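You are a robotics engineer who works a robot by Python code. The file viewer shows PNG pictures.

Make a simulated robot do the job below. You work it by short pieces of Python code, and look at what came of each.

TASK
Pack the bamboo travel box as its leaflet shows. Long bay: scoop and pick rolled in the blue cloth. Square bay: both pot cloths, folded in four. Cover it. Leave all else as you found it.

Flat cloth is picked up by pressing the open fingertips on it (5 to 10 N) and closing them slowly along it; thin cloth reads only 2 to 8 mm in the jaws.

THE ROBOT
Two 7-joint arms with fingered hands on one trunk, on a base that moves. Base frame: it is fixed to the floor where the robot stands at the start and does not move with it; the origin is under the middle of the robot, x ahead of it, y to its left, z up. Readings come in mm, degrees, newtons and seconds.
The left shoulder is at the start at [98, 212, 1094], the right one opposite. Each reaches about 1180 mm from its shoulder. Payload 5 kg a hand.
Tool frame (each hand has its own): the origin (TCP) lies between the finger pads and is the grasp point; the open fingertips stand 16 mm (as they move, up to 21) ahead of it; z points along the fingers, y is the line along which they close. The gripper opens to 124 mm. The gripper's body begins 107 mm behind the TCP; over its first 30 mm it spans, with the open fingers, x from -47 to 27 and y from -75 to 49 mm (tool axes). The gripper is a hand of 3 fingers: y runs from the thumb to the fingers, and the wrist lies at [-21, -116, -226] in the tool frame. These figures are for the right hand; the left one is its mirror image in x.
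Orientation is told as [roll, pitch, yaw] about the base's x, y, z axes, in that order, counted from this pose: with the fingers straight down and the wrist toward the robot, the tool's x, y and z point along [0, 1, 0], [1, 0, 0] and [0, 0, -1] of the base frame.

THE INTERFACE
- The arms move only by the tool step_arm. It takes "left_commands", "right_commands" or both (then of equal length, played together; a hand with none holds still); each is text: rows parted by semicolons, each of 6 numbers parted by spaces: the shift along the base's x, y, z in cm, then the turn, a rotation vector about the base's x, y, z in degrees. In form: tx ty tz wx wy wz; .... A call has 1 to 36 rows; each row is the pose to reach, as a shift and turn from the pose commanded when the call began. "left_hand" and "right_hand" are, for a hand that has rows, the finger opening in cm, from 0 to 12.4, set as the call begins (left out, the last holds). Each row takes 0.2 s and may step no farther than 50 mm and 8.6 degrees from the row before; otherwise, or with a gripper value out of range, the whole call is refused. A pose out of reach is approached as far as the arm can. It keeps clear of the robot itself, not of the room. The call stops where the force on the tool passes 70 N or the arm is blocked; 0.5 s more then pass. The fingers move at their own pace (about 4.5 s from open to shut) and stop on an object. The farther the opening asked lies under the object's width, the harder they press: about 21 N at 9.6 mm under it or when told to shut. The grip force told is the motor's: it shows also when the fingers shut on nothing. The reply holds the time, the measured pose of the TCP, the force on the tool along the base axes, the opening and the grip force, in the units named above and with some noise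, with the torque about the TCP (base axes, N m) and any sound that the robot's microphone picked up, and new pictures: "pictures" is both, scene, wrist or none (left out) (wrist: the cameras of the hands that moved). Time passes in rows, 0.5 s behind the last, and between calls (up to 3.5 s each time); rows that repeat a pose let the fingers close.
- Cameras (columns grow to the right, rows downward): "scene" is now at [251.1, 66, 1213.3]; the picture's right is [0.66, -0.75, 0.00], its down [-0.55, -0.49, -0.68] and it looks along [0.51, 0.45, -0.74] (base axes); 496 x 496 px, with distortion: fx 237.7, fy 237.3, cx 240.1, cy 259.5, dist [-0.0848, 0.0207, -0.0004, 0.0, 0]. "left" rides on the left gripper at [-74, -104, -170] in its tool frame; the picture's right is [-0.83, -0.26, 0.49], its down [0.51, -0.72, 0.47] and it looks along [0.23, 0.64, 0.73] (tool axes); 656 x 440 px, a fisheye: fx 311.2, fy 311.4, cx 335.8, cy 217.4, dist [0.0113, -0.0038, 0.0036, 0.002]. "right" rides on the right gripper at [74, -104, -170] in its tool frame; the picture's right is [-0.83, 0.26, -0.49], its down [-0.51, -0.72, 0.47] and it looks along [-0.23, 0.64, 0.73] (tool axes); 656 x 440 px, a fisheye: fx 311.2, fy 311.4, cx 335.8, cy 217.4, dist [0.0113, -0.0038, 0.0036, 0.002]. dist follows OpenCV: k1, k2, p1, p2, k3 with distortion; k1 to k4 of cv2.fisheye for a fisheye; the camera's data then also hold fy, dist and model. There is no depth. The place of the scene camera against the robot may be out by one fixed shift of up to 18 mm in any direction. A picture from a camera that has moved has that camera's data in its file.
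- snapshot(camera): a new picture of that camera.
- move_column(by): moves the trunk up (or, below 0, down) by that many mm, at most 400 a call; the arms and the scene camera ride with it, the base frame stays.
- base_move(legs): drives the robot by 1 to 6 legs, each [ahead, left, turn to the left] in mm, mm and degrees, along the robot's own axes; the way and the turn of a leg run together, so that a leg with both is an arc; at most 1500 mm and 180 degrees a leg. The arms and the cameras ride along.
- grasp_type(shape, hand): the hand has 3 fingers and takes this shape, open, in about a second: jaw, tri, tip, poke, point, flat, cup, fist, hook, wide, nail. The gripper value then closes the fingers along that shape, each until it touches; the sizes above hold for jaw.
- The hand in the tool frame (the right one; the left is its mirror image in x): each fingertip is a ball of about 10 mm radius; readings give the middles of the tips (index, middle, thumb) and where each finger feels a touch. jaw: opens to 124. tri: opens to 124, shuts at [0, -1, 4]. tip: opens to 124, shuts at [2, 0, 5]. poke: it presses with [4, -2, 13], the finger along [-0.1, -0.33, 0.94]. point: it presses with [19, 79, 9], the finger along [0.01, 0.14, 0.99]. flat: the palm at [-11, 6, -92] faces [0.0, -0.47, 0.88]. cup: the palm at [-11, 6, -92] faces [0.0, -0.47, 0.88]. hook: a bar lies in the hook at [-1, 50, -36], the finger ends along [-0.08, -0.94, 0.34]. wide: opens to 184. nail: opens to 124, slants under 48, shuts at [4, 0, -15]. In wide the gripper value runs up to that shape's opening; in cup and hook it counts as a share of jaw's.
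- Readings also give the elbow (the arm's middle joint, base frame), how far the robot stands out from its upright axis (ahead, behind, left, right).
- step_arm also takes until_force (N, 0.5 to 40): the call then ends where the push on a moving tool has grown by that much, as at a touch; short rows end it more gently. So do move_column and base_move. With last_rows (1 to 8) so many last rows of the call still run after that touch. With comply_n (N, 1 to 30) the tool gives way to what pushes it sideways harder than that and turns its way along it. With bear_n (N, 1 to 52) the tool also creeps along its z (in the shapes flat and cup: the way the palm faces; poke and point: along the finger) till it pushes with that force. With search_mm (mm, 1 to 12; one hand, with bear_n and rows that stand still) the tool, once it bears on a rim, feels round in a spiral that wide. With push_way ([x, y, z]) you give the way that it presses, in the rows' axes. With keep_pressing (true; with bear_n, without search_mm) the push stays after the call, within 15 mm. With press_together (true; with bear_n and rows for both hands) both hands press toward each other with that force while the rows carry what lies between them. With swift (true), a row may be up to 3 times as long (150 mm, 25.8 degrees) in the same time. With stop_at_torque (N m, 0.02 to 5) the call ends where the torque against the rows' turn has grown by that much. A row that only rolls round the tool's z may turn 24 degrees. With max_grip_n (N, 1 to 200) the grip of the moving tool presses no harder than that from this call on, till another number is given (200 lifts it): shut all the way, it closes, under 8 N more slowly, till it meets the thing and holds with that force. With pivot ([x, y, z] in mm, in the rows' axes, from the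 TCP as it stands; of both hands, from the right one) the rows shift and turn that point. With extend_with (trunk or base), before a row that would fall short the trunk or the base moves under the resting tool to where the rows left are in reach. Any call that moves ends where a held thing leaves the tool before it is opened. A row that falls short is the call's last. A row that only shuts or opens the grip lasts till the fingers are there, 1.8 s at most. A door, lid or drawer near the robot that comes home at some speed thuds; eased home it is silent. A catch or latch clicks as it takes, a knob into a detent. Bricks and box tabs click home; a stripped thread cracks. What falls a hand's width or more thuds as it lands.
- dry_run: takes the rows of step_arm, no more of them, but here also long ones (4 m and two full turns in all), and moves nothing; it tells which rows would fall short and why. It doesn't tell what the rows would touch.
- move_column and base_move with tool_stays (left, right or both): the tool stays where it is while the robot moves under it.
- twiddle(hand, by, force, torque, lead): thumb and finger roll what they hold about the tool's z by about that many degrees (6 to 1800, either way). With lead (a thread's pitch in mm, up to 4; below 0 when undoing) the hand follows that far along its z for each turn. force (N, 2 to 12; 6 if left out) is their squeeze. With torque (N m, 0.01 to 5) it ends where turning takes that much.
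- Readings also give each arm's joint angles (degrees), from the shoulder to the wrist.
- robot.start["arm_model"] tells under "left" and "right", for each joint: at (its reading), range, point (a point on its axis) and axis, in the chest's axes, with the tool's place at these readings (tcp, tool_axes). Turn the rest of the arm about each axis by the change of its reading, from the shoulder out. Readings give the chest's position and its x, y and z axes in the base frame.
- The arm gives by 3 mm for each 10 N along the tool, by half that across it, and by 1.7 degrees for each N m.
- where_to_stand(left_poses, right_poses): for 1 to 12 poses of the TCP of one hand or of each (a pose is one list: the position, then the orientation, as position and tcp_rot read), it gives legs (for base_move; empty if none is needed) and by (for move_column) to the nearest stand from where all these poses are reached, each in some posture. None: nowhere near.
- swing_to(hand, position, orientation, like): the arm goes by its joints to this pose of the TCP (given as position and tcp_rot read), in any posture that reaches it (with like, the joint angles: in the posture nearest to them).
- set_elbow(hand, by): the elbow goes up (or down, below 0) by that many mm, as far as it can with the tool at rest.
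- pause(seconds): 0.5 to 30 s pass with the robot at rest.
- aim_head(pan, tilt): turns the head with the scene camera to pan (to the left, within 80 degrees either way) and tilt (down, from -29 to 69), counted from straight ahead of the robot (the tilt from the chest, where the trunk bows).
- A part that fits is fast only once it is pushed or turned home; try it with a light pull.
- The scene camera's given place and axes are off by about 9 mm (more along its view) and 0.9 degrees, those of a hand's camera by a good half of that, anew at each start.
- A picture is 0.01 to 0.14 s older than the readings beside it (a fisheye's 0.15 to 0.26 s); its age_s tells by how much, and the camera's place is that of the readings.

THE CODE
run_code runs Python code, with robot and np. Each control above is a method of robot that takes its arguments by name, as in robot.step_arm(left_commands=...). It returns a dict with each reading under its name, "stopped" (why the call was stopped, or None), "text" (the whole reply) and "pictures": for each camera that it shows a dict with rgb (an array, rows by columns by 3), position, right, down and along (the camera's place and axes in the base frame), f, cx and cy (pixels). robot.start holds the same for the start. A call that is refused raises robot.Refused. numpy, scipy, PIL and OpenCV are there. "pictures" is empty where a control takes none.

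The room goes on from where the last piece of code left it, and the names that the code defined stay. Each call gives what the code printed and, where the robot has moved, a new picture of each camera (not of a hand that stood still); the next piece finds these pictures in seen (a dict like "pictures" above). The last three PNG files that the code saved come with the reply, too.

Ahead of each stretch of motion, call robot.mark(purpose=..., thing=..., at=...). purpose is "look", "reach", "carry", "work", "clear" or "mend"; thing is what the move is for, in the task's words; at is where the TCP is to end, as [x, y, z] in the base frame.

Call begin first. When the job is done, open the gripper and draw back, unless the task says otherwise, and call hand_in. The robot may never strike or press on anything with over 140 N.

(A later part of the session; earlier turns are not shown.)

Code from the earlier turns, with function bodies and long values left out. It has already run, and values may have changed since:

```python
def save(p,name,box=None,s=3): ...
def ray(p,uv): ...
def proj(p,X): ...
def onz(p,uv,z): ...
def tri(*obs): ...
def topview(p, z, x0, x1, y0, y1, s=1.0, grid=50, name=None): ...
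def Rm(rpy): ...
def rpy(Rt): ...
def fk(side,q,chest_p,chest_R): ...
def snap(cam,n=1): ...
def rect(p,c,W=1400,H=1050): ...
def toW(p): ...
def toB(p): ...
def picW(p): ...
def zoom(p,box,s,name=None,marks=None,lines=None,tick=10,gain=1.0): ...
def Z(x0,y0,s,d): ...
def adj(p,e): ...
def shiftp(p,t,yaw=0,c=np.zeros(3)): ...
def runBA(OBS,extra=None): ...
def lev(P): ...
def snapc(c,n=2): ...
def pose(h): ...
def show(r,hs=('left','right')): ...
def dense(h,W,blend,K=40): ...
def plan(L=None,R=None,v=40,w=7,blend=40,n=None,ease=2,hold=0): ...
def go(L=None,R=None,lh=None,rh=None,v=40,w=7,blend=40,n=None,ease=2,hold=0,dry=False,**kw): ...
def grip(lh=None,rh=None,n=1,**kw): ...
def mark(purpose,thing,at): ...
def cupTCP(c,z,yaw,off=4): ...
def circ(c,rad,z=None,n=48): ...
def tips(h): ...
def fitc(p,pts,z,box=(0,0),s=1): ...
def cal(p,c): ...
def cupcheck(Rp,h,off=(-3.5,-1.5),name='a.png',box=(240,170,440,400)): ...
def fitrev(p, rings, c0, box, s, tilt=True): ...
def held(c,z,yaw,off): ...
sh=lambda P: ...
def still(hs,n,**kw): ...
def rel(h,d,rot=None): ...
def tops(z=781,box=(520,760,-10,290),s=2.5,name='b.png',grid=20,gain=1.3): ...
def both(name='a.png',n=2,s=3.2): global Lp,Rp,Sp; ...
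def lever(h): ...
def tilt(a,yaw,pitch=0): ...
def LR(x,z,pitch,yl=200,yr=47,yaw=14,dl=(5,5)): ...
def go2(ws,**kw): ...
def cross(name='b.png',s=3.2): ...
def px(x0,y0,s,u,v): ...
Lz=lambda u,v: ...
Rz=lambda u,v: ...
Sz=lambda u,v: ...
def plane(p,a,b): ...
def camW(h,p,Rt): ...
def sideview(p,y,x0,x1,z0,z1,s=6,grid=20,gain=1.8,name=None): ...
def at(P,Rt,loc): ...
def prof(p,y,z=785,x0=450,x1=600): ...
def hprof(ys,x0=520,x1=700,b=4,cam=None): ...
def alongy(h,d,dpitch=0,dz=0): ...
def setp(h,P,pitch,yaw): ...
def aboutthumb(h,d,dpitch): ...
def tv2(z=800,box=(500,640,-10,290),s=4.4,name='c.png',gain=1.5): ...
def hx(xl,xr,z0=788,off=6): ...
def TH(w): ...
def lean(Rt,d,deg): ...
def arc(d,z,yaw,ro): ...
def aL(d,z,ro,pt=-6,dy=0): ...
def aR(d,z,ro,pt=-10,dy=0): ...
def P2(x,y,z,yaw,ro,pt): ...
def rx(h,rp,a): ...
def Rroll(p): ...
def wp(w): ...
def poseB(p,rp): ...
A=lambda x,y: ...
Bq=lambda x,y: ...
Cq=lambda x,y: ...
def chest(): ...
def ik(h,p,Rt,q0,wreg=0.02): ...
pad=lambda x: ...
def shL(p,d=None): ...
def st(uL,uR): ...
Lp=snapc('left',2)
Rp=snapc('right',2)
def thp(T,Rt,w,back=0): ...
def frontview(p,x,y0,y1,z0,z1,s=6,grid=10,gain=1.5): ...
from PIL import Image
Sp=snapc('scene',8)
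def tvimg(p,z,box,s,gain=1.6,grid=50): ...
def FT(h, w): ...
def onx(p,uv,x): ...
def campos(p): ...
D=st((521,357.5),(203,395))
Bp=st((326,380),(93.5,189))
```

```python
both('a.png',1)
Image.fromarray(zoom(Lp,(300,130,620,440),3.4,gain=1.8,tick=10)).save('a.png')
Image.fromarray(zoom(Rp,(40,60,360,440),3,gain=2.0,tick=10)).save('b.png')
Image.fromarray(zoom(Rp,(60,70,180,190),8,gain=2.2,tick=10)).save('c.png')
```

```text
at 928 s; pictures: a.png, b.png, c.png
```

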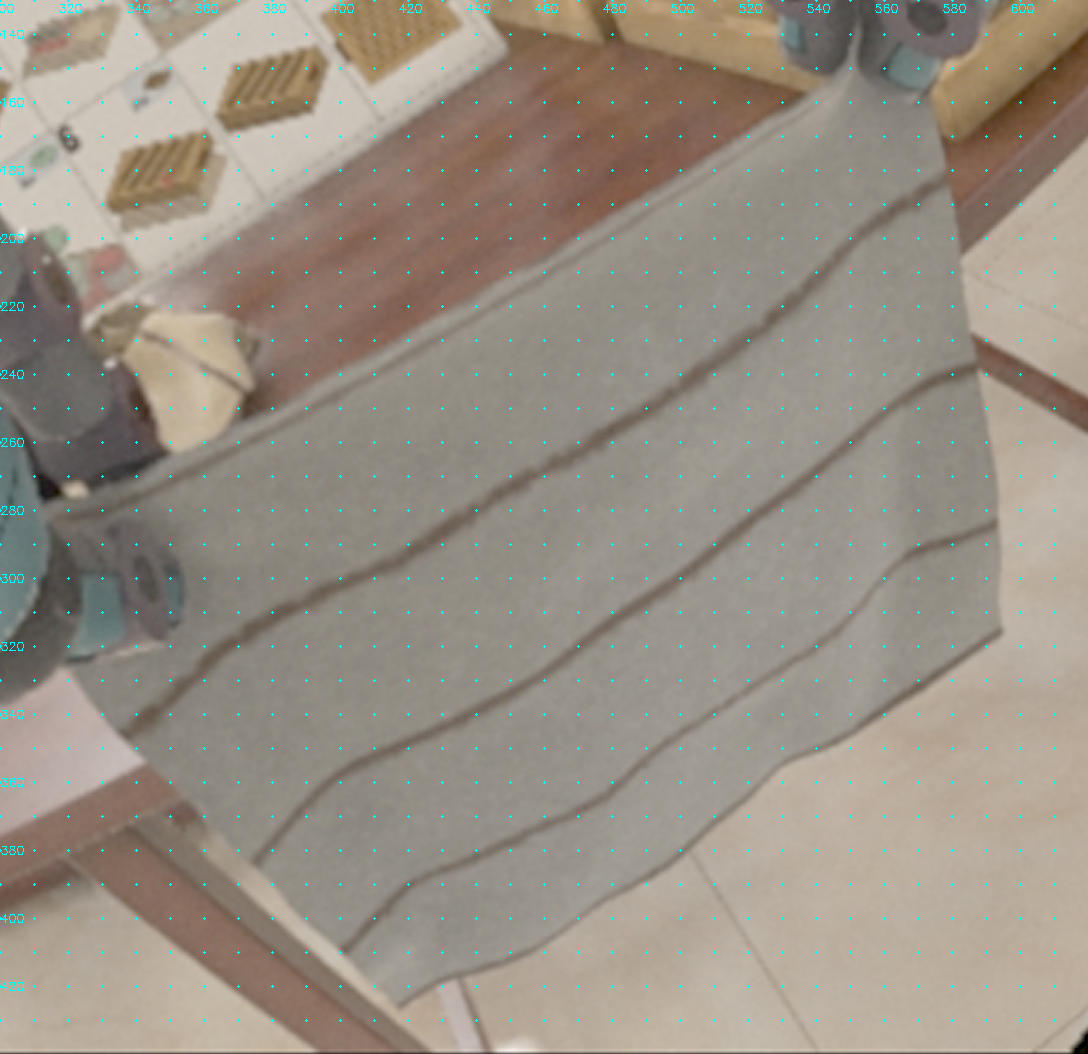

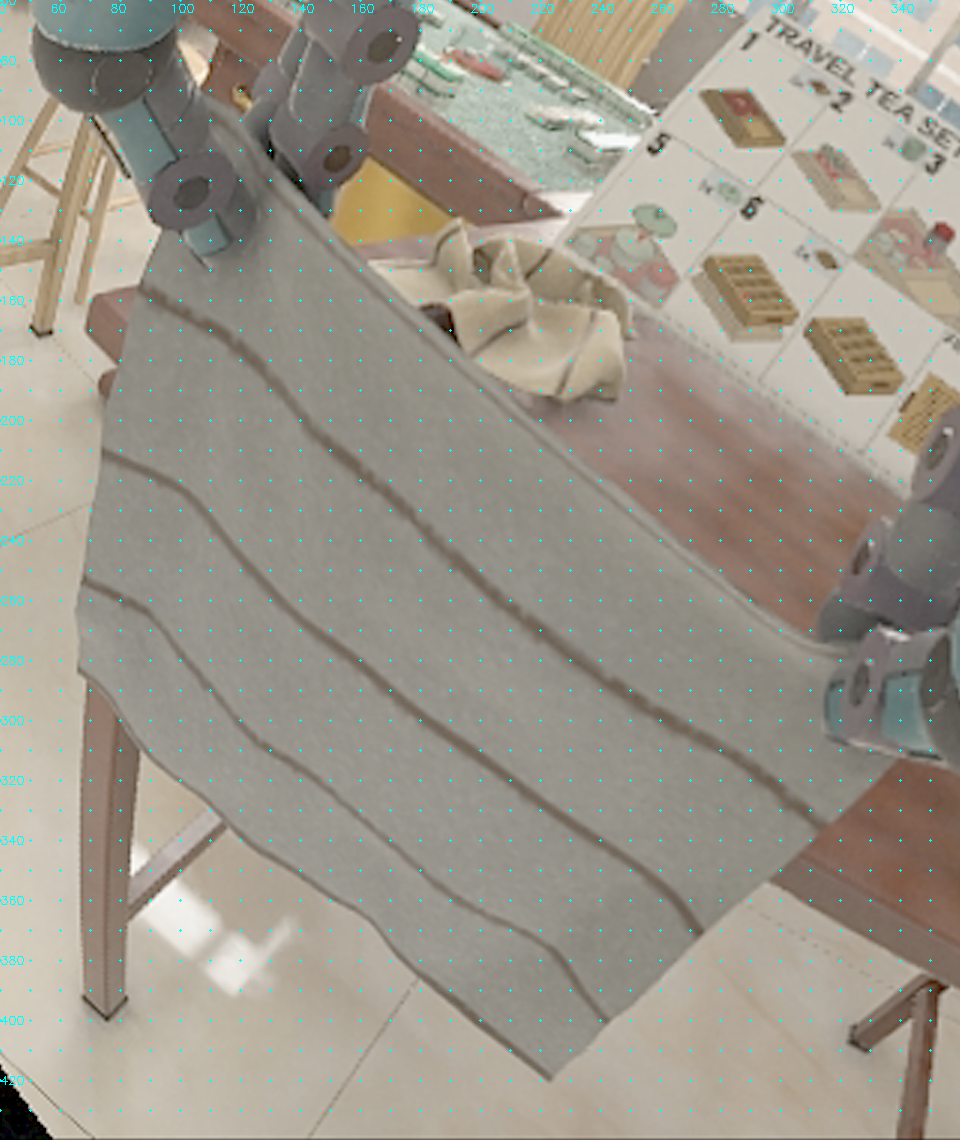

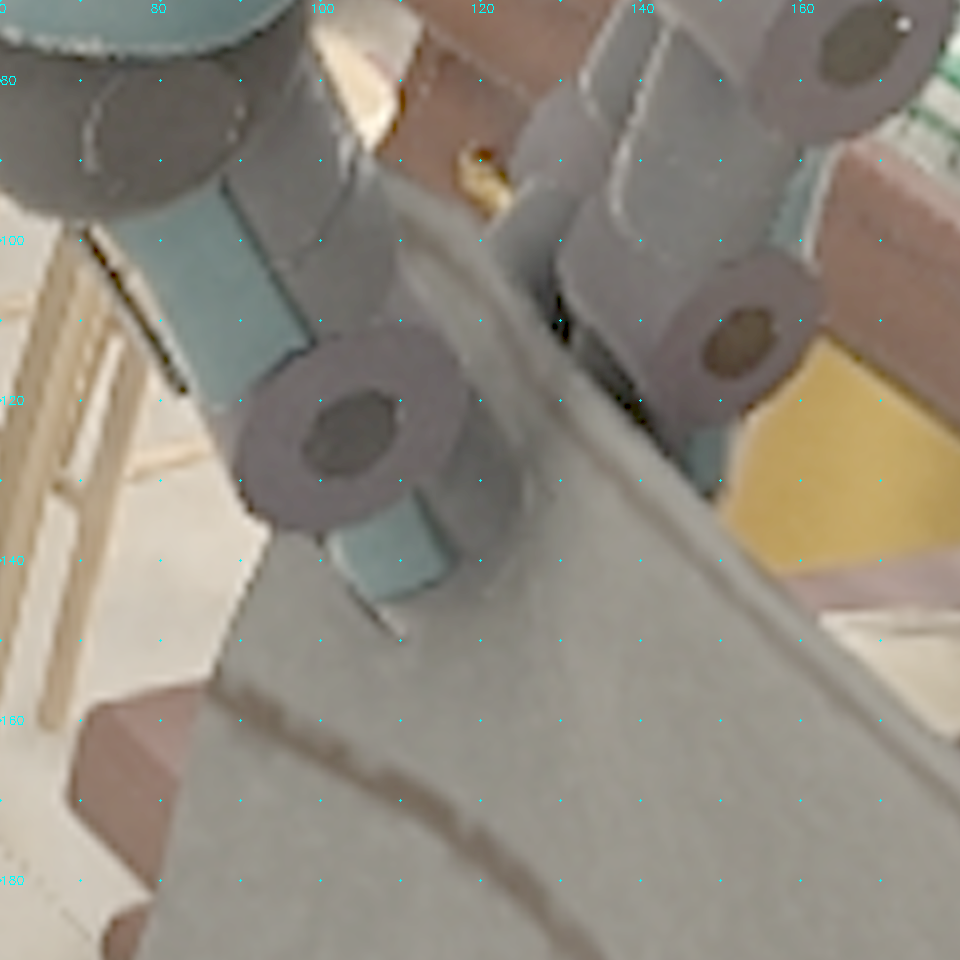

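```python
pts={'R2':((578.5,184.5),(314,335)),'R3':((586.5,238.5),(273.5,372)),'R4':((592.5,283.5),(243,400)),'D':((594,316),(223.5,420)),
     'L2':((336.5,346),(86.5,156)),'L3':((374.5,384),(74,210.5)),'L4':((401.5,409.5),(68,252.5)),'C':((417.5,425.5),(66.5,283.5))}
Q={}
for k,(a,b) in pts.items():
    Q[k],e=st(a,b); print(k,Q[k],e)
for a,b in [('R2','R3'),('R3','R4'),('R4','D'),('L2','L3'),('L3','L4'),('L4','C'),('R2','L2'),('R3','L3'),('R4','L4'),('D','C')]: print(a,b,round(np.linalg.norm(Q[a]-Q[b]),1))
tr=tips('right'); tl=tips('left')-[6,1,5]
gR=(tr[:2].mean(0)+tr[2])/2; gL=(tl[:2].mean(0)+tl[2])/2
print(gR,gL,np.linalg.norm(gR-Q['R2']),np.linalg.norm(gL-Q['L2']))
```

```text
R2 [314.8 102.  863.6] [1.1 1.1]
R3 [312.5 106.9 803.2] [0.7 0.7]
R4 [307.  111.3 744.9] [1. 1.]
D [308.7 111.2 683.2] [1.7 1.7]
L2 [290.3 341.7 885.3] [0.9 0.9]
L3 [290.6 342.4 827.2] [0.8 0.8]
L4 [292.3 343.7 771.1] [0.6 0.6]
C [302.  350.4 710.2] [0.3 0.3]
R2 R3 60.6
R3 R4 58.7
R4 D 61.7
L2 L3 58.1
L3 L4 56.1
L4 C 62.0
R2 L2 241.9
R3 L3 237.7
R4 L4 234.3
D C 240.8
[302.4 118.2 922.7] [299.1 319.6 921.9] 62.5065744750352 43.68138338423378
at 928 s; pictures: none, as the robot has not moved
```

```python
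def LR(x,y,z,pt,dx,dz,gap=198,yaw=8):
    return [x+6+dx,y+1+gap,z+5+dz,0,pt,-yaw],[x,y,z,0,pt,yaw]
W_=[LR(330,85,905,-22,0,-22),LR(385,62,880,-12,-4,-24),LR(460,62,872,-5,-12,-21),LR(550,62,872,0,-14,-20),LR(635,62,878,0,-9,-23)]
WL=[a for a,b in W_]; WR=[b for a,b in W_]
d=robot.dry_run(**plan(WL,WR,14,7)); print(d['text'][:100])
grip(lh=0,n=1,max_grip_n=16)
mark('work','grey pot cloth',[635,62,878])
r=go(L=WL,R=WR,v=14,hold=1)
both('a.png',3)
Image.fromarray(np.hstack([Lp['rgb'],Rp['rgb']])).save('a.png')
Image.fromarray(tvimg(Sp,781,(380,700,0,340),3.2,grid=20,gain=1.5)).save('b.png')
```

```text
every row is in reach
left fingertips at the last pose, as now bent (base frame): [[1001.0, 671.0, 8
L p [311.2 318.8 934.7] rpy [  0.  -29.9  -5.9] F [ 0.6 -0.8  0.4] T [ -4.  15. -12.] w 0.0 g 15.4 elb [-201.  672.  982.]
t 928.6 stopped: None ["left joints allow a turn about the tool's z of: [310.0, -50.0]"]
L p [632.2 259.3 860.4] rpy [-0.2  0.  -8.1] F [ 0.7 -3.6  0.2] T [-11.   5.   2.] w 0.0 g 15.7 elb [157. 527. 982.]
R p [635.4  62.9 879.2] rpy [ 0.  -0.3  8.1] F [ 0.1  4.  -0.6] T [3. 8. 2.] w 0.0 g 16.2 elb [ 167. -230. 1036.]
t 935.2 stopped: None ["left joints allow a turn about the tool's z of: [190.0, -90.0]", "right joints allow a turn about the tool's z of: [90.0, -190.0]"]
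at 935 s; pictures: scene, right, left, a.png, b.png
```

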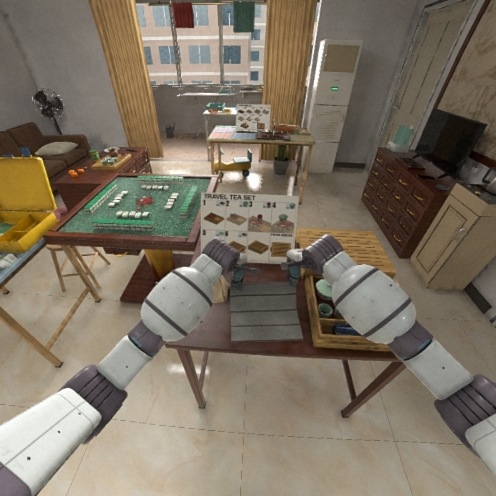

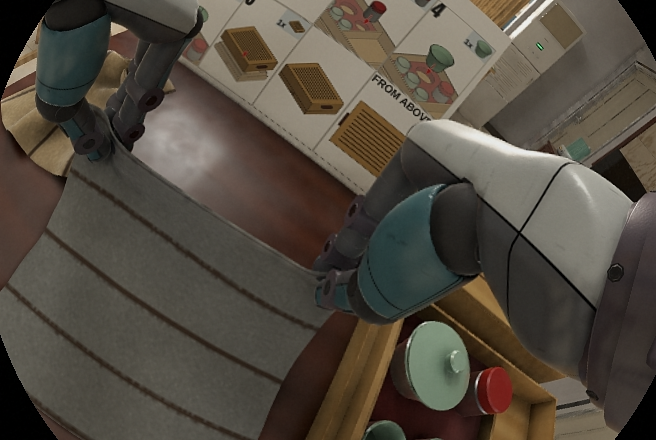

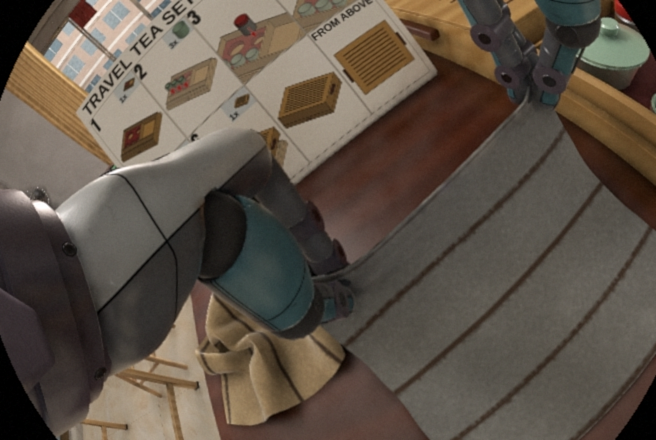

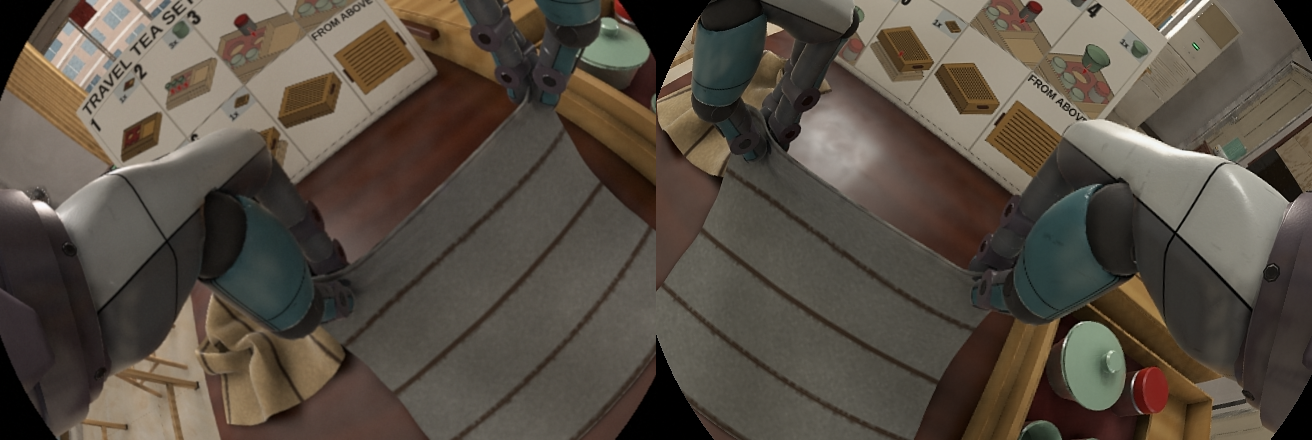

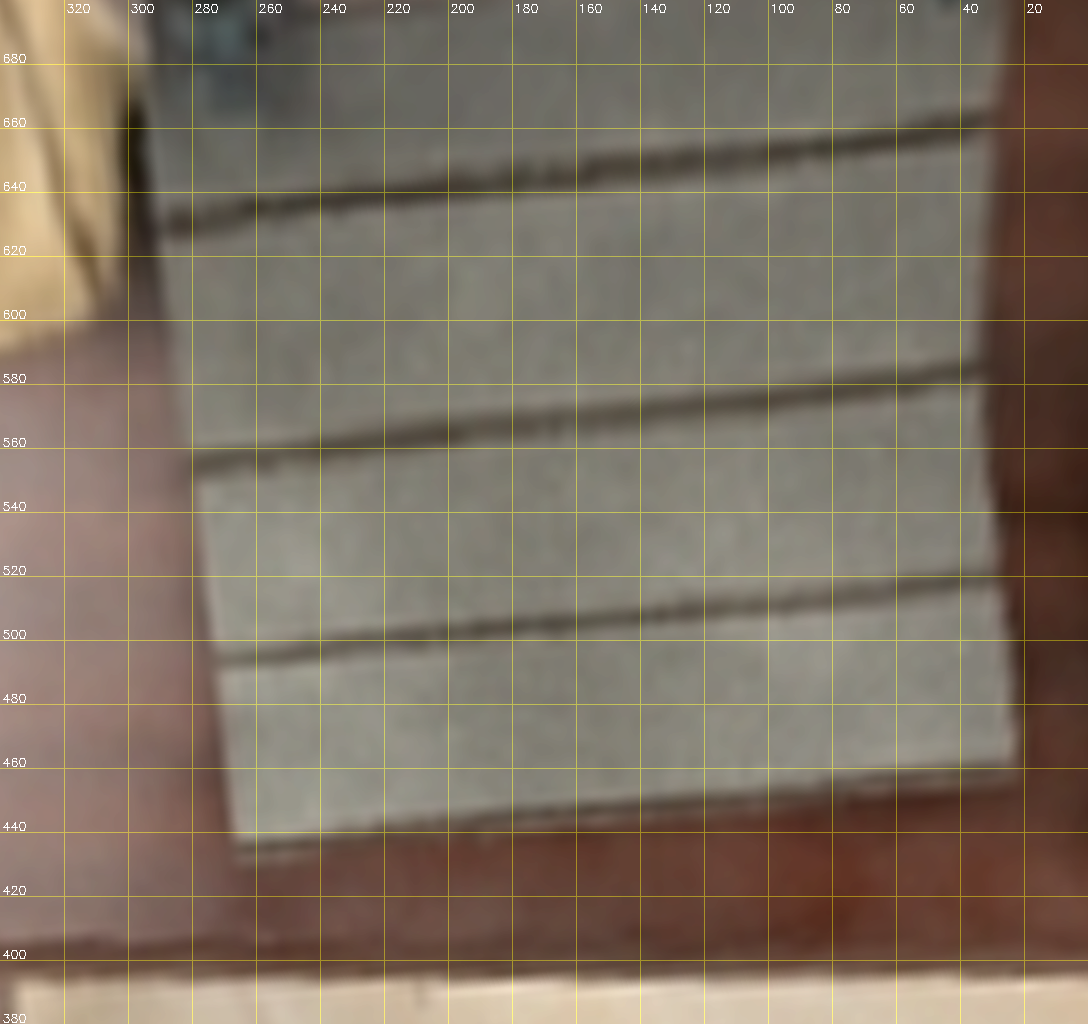

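```python
Image.fromarray(zoom(Lp,(300,60,656,440),3,gain=1.8,tick=10)).save('a.png')
Image.fromarray(zoom(Rp,(0,100,356,440),3,gain=2.0,tick=10)).save('b.png')
```

```text
at 935 s; pictures: a.png, b.png
```

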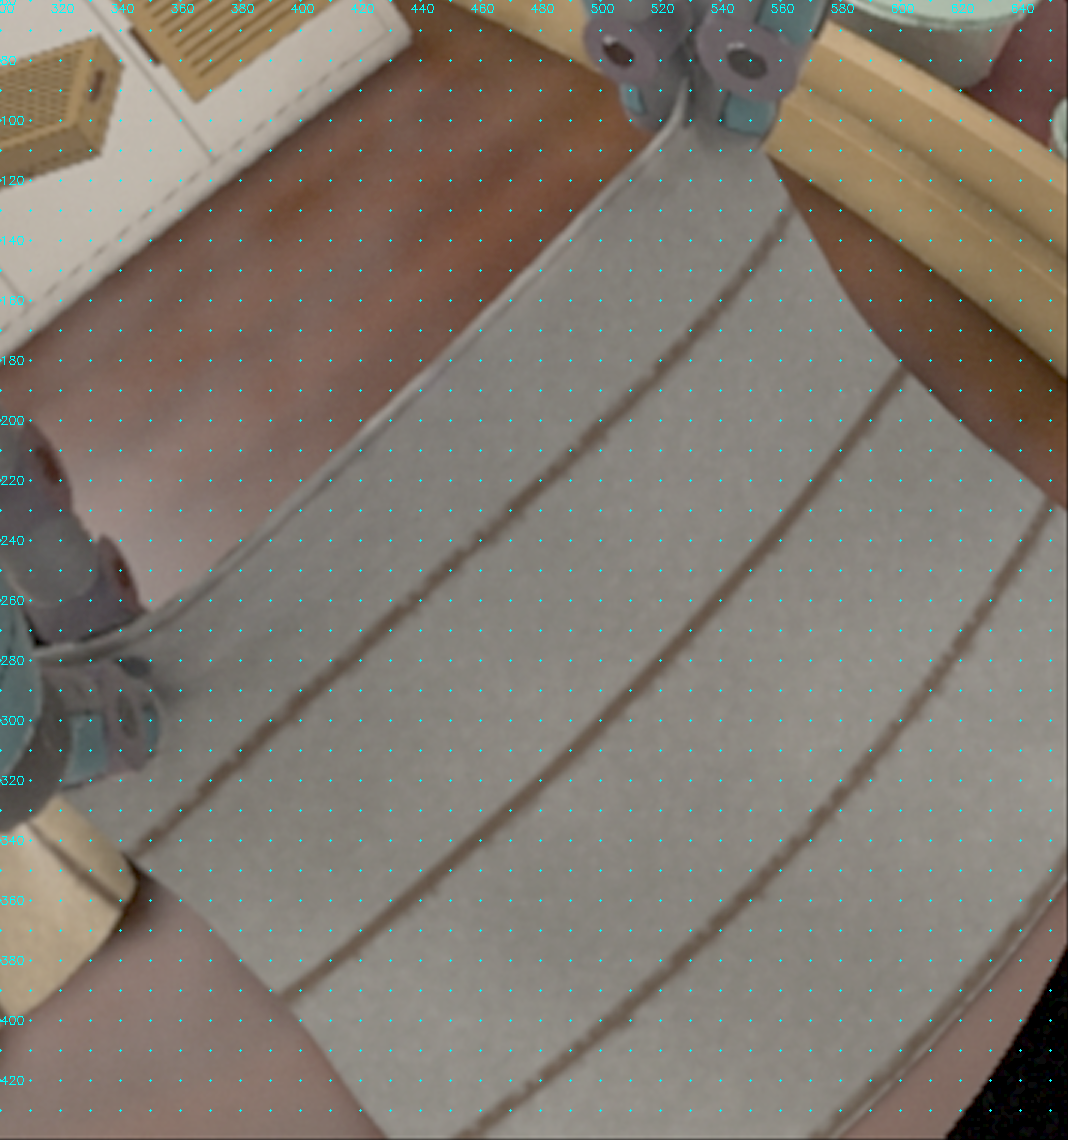

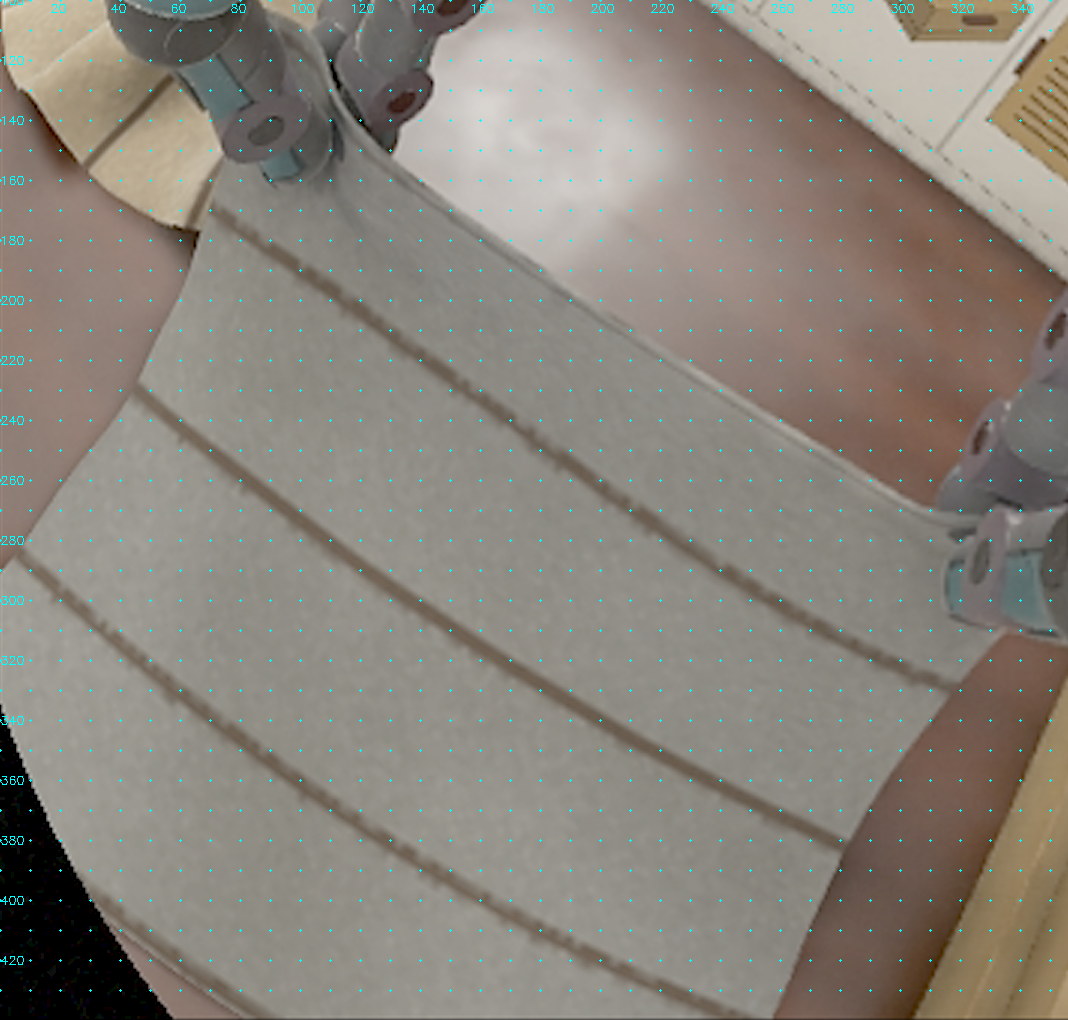

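```python
pts={'R2':((563.5,129.5),(319.5,330)),'R3':((601.5,183),(281.5,382)),'L2':((344,346),(70.5,168.5)),'L3':((393,393),(45.5,228))}
Q={}
for k,(a,b) in pts.items():
    Q[k],e=st(a,b); print(k,Q[k],e)
tr=tips('right'); tl=tips('left')-[6,1,5]
gR=(tr[:2].mean(0)+tr[2])/2; gL=(tl[:2].mean(0)+tl[2])/2
u=Q['L2']-Q['R2']; print(np.linalg.norm(u)); u/=np.linalg.norm(u)
for g,k in((gR,'R2'),(gL,'L2')):
    d=g-Q[k]; print(g,'lateral',d@u,'along',np.linalg.norm(d-(d@u)*u))
print('L4 right cam',onz(Rp,(6,284),780.5),' R4 left cam',onz(Lp,(649,227),785.5)-[6,1,5])
print('hem R',onz(Rp,(40,413),780.5),onz(Rp,(80,438),780.5),'hem L',onz(Lp,(578,438),785.5)-[6,1,5],onz(Lp,(654,352),785.5)-[6,1,5])
```

```text
R2 [617.6  39.3 823.6] [0.2 0.2]
R3 [570.4  39.  795.1] [0.7 0.7]
L2 [585.5 277.1 834.6] [0.9 0.9]
L3 [544.  271.5 801.7] [0. 0.]
240.20876337053153
[630.2  60.6 875.5] lateral 21.81868872773785 along 53.19349663566837
[617.4 260.9 852.3] lateral -19.52413693545098 along 34.80710364180872
L4 right cam [485.7 274.3 780.5]  R4 left cam [517.1  29.4 780.5]
hem R [430.5 184.1 780.5] [436.5 148.5 780.5] hem L [437.7 179.7 780.5] [447.1  99.  780.5]
at 935 s; pictures: none, as the robot has not moved
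```

```python
def gloc(h):
    p,R_=pose(h); t=tips(h); g=(t[:2].mean(0)+t[2])/2
    return R_.T@(g-p)
gl,gr=gloc('left'),gloc('right'); print(gl,gr)
LOFF=np.array([6,1,5.])
def foldwp(Dc,Cc,sR,hR,sL,hL,pt,yaw=2,inR=22,inL=20):
    Dc=np.array(Dc,float); Cc=np.array(Cc,float)
    e2=(Cc-Dc)/np.linalg.norm(Cc-Dc); e1=np.array([e2[1],-e2[0]]); ang=np.degrees(np.arctan2(e1[1],e1[0]))
    a=np.r_[Dc+sR*e1+inR*e2,780+hR]; b=np.r_[Cc+sL*e1-inL*e2,780+hL]
    return a,b,Rm([0,pt,yaw]),Rm([0,pt,-yaw])
def mk(path,Dc,Cc,dist):
    WL=[];WR=[]
    for sR,hR,sL,hL,pt,yaw in path:
        a,b,Ra,Rb=foldwp(Dc,Cc,sR,hR,sL,hL,pt,yaw)
        m=(a+b)/2; u=(b-a)/np.linalg.norm(b-a); a=m-u*dist/2; b=m+u*dist/2
        WR.append(at(a,Ra,gr)); WL.append(at(b+LOFF,Rb,gl))
    return WL,WR
path=[(150,106,156,88,-6,7),(112,106,118,88,-16,5),(70,86,83,72,-30,3),(36,56,54,50,-42,2)]
WL,WR=mk(path,(451,25),(425,266),199.5)
for a,b in zip(WL,WR): print(a[0],b[0])
d=robot.dry_run(**plan(WL,WR,12,6)); print(d['text'][:100])
mark('work','grey pot cloth',WR[-1][0])
r=go(L=WL,R=WR,v=12,w=6)
both('a.png',3)
Image.fromarray(np.hstack([Lp['rgb'],Rp['rgb']])).save('a.png')
Image.fromarray(tvimg(Sp,781,(380,660,0,340),3.2,grid=20,gain=1.5)).save('b.png')
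```

```text
[ 1.3 -9.1  3.1] [-1.5 -5.4  3.7]
[596.8 260.6 877.1] [602.5  66.  890.2]
[558.3 256.9 878.5] [564.   61.6 891. ]
[522.  253.5 864.3] [521.   56.9 871.9]
[491.5 250.5 843.4] [485.9  53.2 842.4]
every row is in reach
left fingertips at the last pose, as now bent (base frame): [[965.0, 804.0, 84
L p [491.4 252.3 842.7] rpy [  0.2 -41.9  -2.1] F [ 0.7 -0.5  0.9] T [ 1. 24. -9.] w 0.0 g 15.4 elb [-116.  522.  905.]
R p [485.9  52.2 840.7] rpy [ -0.1 -42.1   1.8] F [ 0.8 -0.7 -1.3] T [  8. -11.  28.] w 0.0 g 16.0 elb [-109. -236.  947.]
t 939.0 stopped: None ["left joints allow a turn about the tool's z of: [310.0, -20.0]", "right joints allow a turn about the tool's z of: [50.0, -120.0]"]
at 939 s; pictures: scene, right, left, a.png, b.png
```

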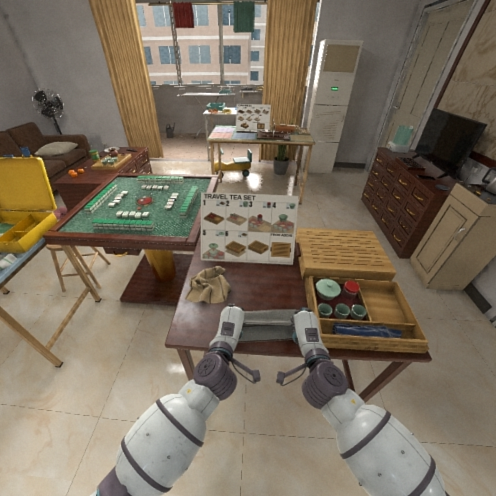

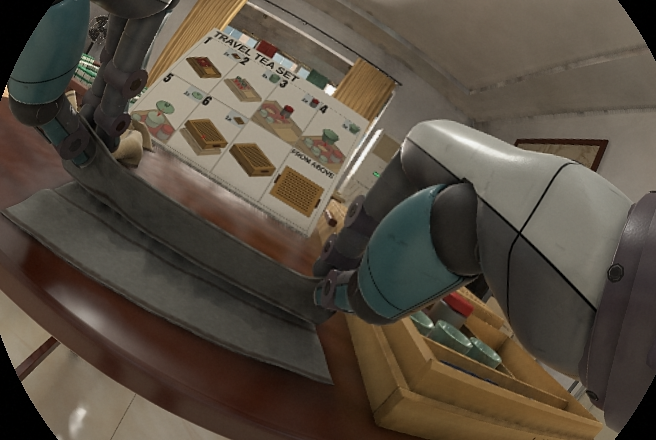

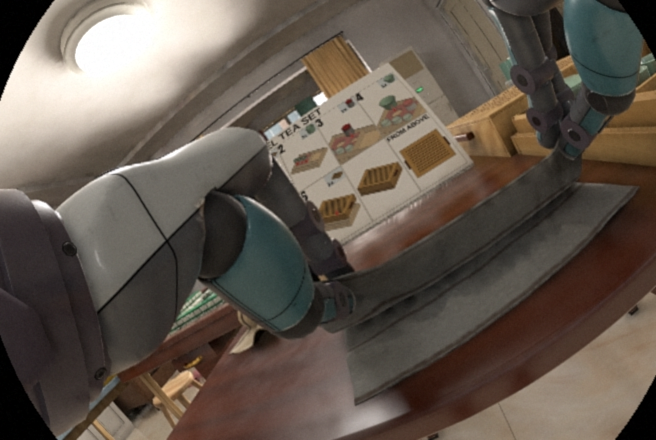

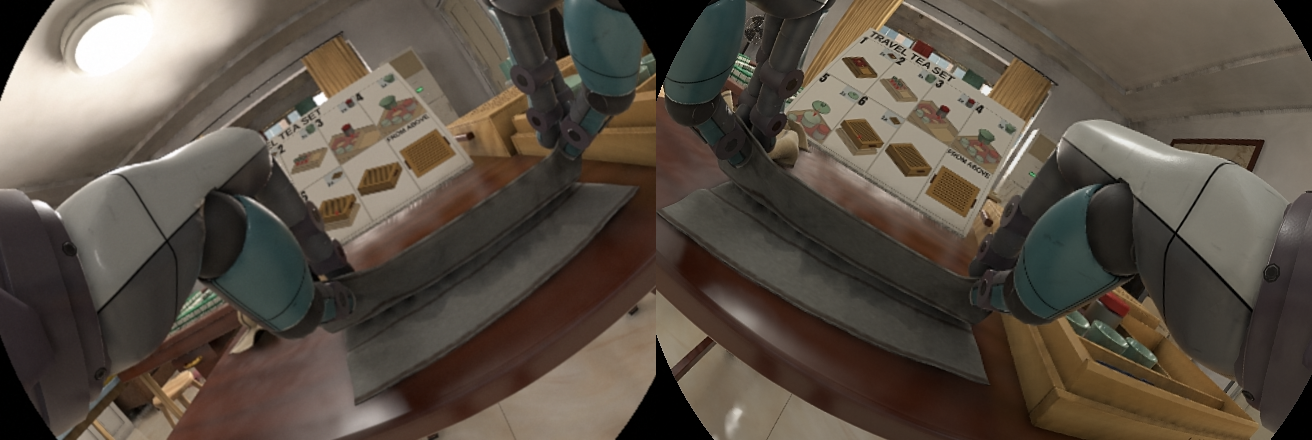

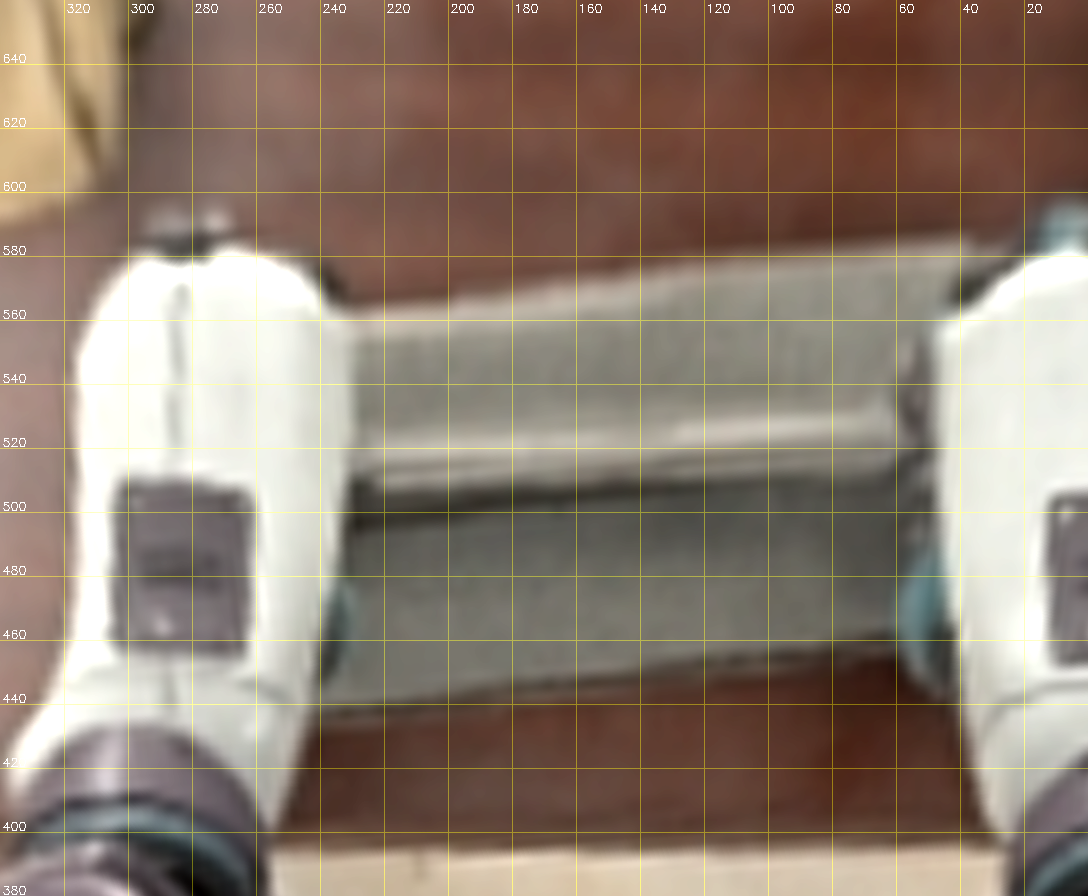

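```python
print('C',st((355.5,404),(2,212)),onz(Lp,(355.5,404),785.5)-LOFF,onz(Rp,(2,212),780))
print('D',st((639,187),(332.5,384)),onz(Rp,(332.5,384),780),onz(Lp,(639,187),785.5)-LOFF)
# box near-left corner, ledge
print('box foot',onz(Rp,(373,415),779.5),onz(Rp,(345,320),779.5))
Image.fromarray(zoom(Rp,(280,250,460,440),5,gain=2.0,tick=10)).save('b.png')
Image.fromarray(zoom(Lp,(280,240,460,430),5,gain=2.0,tick=10)).save('a.png')
```

```text
C (array([420.2, 260.4, 779.3]), array([0.9, 0.9])) [420.1 260.1 780.5] [418.1 258.7 780. ]
D (array([469.1,  13.1, 768.9]), array([1.3, 1.3])) [451.1  23.1 780. ] [454.4  27.7 780.5]
box foot [433.5  -7.4 779.5] [566.6  -7.2 779.5]
at 939 s; pictures: b.png, a.png
```

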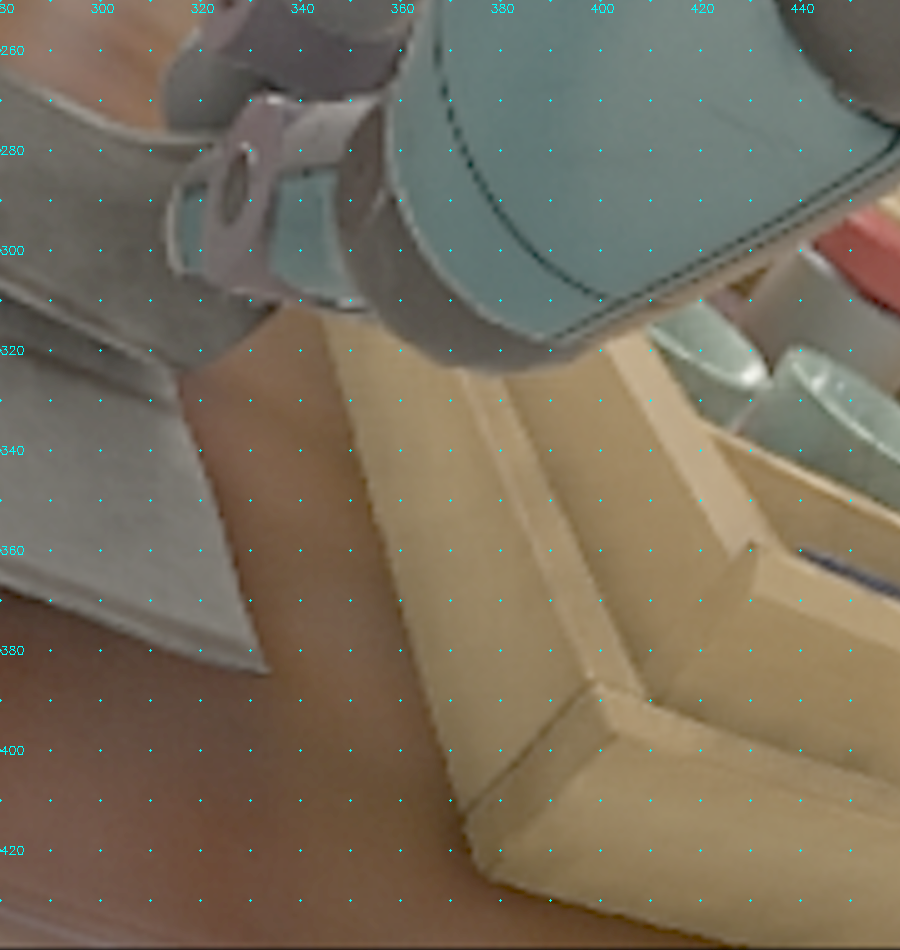

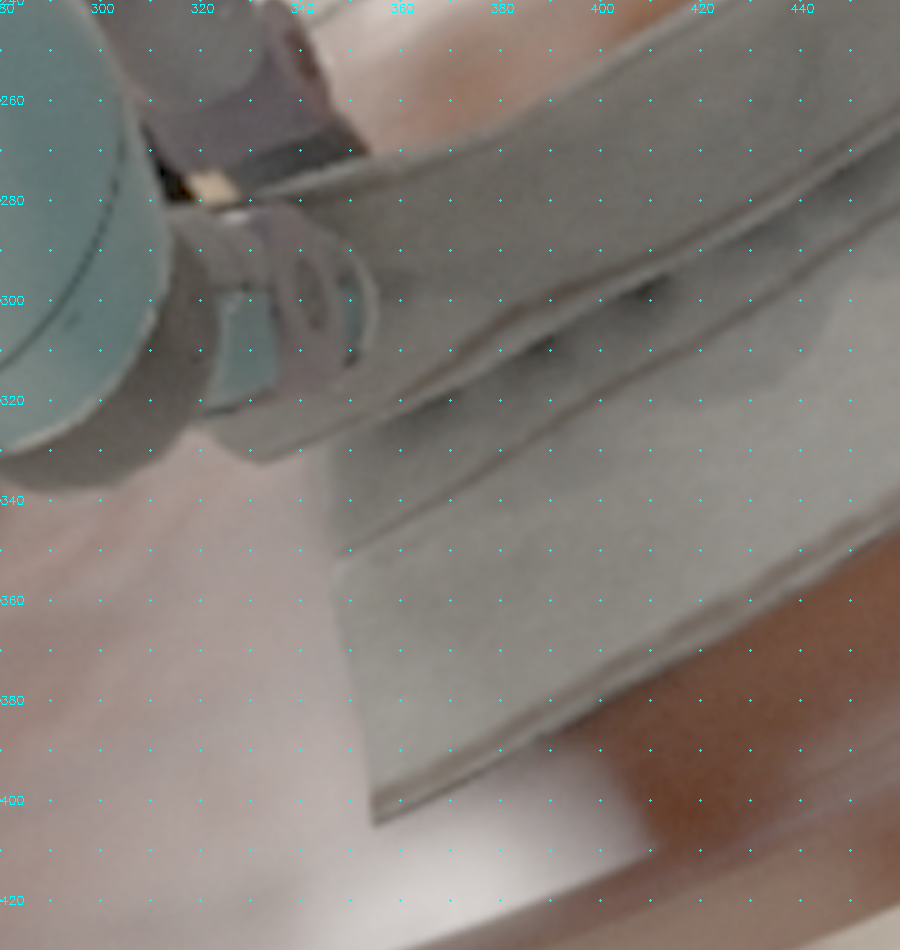

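```python
WL,WR=mk([(24,38,42,36,-46,2),(16,23,35,24,-48,2)],(451,24),(420,260),199.5)
for a,b in zip(WL,WR): print(a[0],b[0])
mark('work','grey pot cloth',WR[-1][0])
r=go(L=WL,R=WR,v=10,w=6)
print(tips('right'),tips('left'))
pr,Rr_=pose('right'); pl,Rl_=pose('left')
mark('clear','grey pot cloth',pr+[-45,-8,50])
grip(lh=18,rh=18,n=3)
r=go(L=[(pl+[-8,36,1],Rl_),(pl+[-25,48,15],Rl_),(pl+[-35,45,60],Rm([0,-40,-4]))],R=[(pr+[-22,-10,1],Rr_),(pr+[-42,-12,15],Rr_),(pr+[-45,-8,60],Rm([0,-40,4]))],v=14,blend=10)
both('a.png',3)
Image.fromarray(np.hstack([Lp['rgb'],Rp['rgb']])).save('a.png')
Image.fromarray(tvimg(Sp,781,(380,660,0,340),3.2,grid=20,gain=1.5)).save('b.png')
```

```text
[474.3 246.5 829.7] [473.1  49.2 824.5]
[467.  245.6 817.8] [464.9  48.2 809.5]
L p [467.5 245.6 818.2] rpy [  0.1 -48.3  -2. ] F [1.  0.2 1. ] T [  1.  23. -13.] w 0.0 g 16.0 elb [-156.  503.  903.]
R p [464.2  47.5 810.5] rpy [  0.4 -47.8   1.6] F [ 0.5 -1.  -1.2] T [  6. -12.  26.] w 0.0 g 15.8 elb [-163. -197.  933.]
t 940.8 stopped: None ["left joints allow a turn about the tool's z of: [310.0, -20.0]", "right joints allow a turn about the tool's z of: [50.0, -130.0]"]
[[468.8  57.6 808.8]
 [466.9  31.8 808.8]
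 [458.6  47.5 799. ]] [[469.9 237.9 815.2]
 [468.6 260.6 814.9]
 [457.9 246.3 802.6]]
L p [467.6 245.7 818. ] rpy [  0.1 -48.2  -2. ] F [0.8 0.4 0.7] T [ -1.  18. -17.] w 18.6 g 0.0 elb [-156.  503.  903.]
R p [464.5  47.6 810.4] rpy [  0.4 -47.8   1.6] F [ 1.1 -1.4 -1.1] T [  7. -12.  31.] w 17.7 g 0.0 elb [-163. -197.  933.]
t 942.3 stopped: None ["left joints allow a turn about the tool's z of: [310.0, -20.0]", "right joints allow a turn about the tool's z of: [50.0, -130.0]"]
L p [431.6 290.5 878.7] rpy [ -0.2 -40.   -3.9] F [0.6 0.2 0.8] T [  1.  19. -10.] w 18.6 g 0.0 elb [-144.  605.  934.]
R p [419.3  39.9 870.4] rpy [ -0.2 -40.2   4.4] F [ 1.  -1.2 -1.1] T [10. -9. 27.] w 17.7 g 0.1 elb [-154. -280.  977.]
t 944.8 stopped: None ["left joints allow a turn about the tool's z of: [310.0, -30.0]", "right joints allow a turn about the tool's z of: [60.0, -300.0]"]
at 945 s; pictures: scene, right, left, a.png, b.png
```

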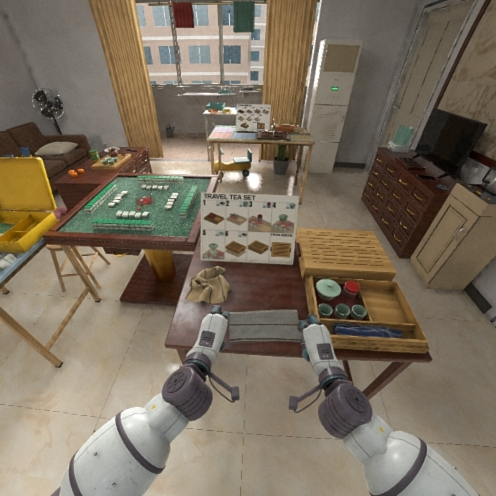

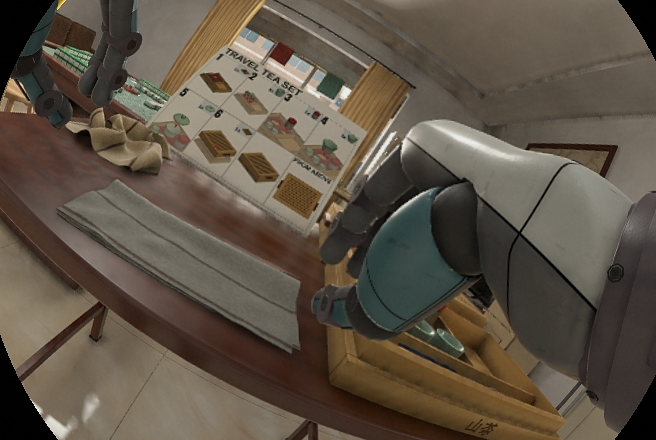

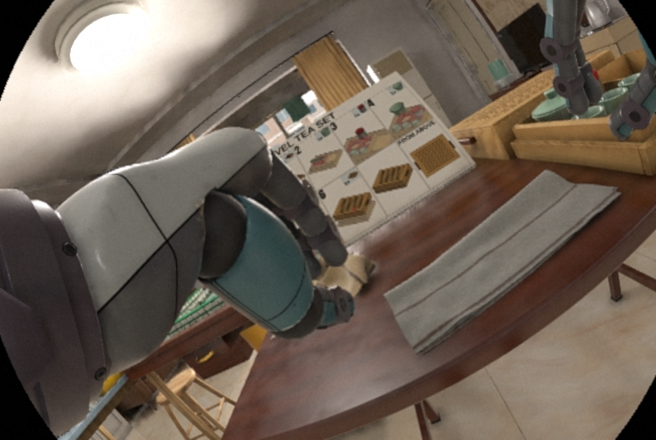

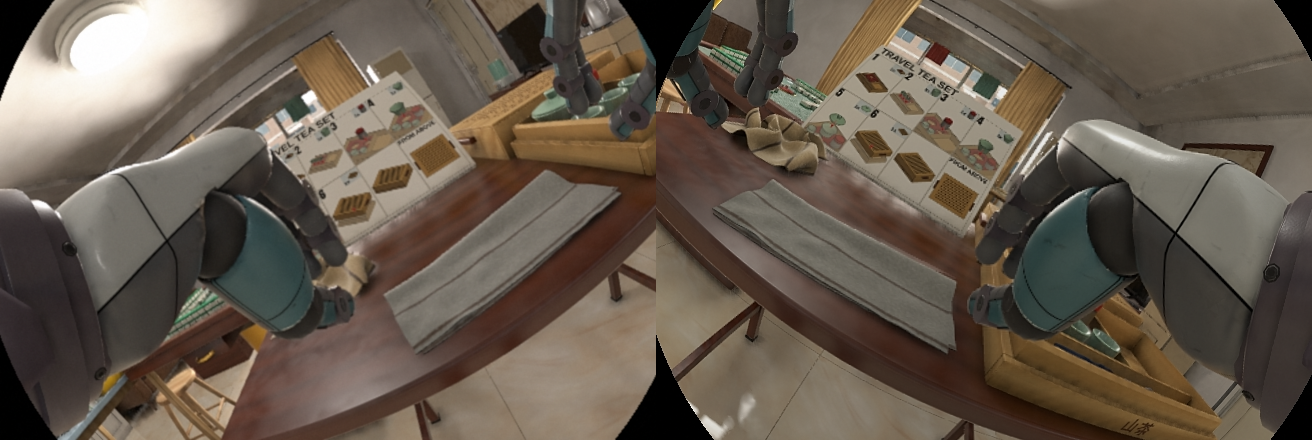

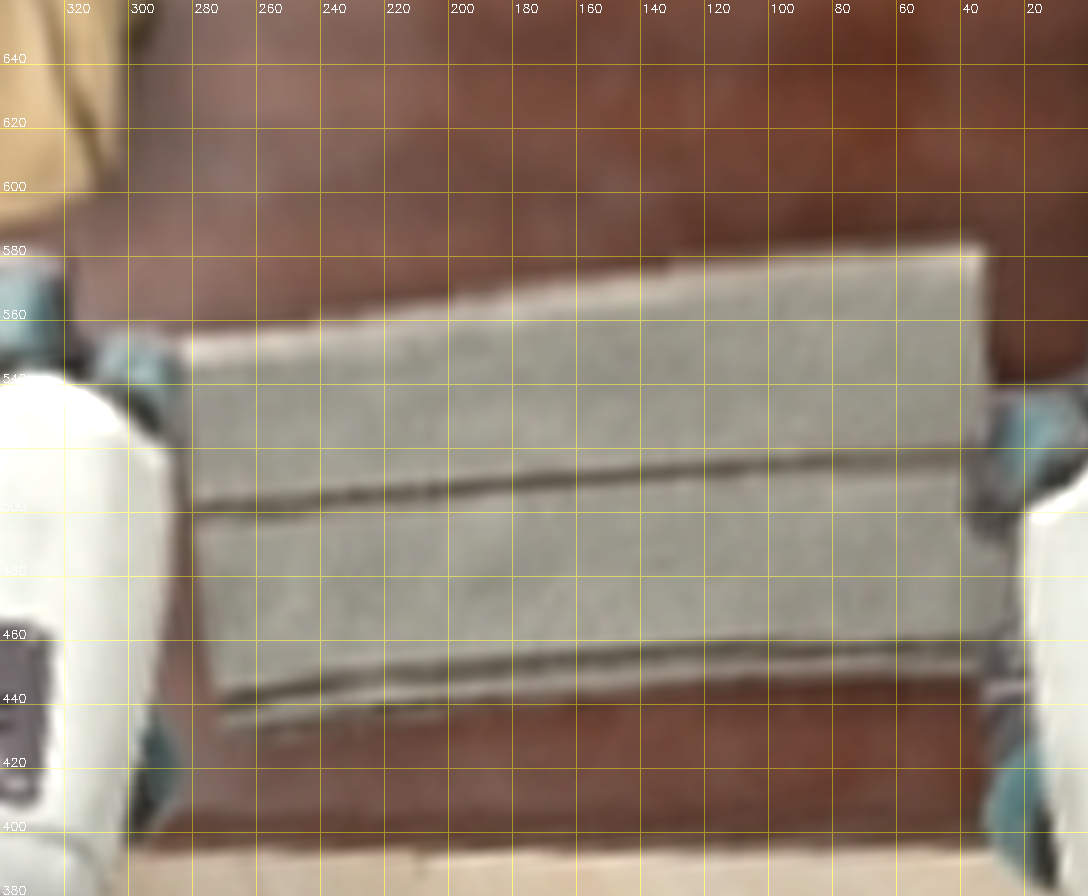

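```python
Image.fromarray(zoom(Lp,(370,155,640,365),4.6,gain=1.7,tick=10)).save('a.png')
Image.fromarray(zoom(Rp,(45,165,315,365),4.6,gain=1.9,tick=10)).save('b.png')
```

```text
at 945 s; pictures: a.png, b.png
```

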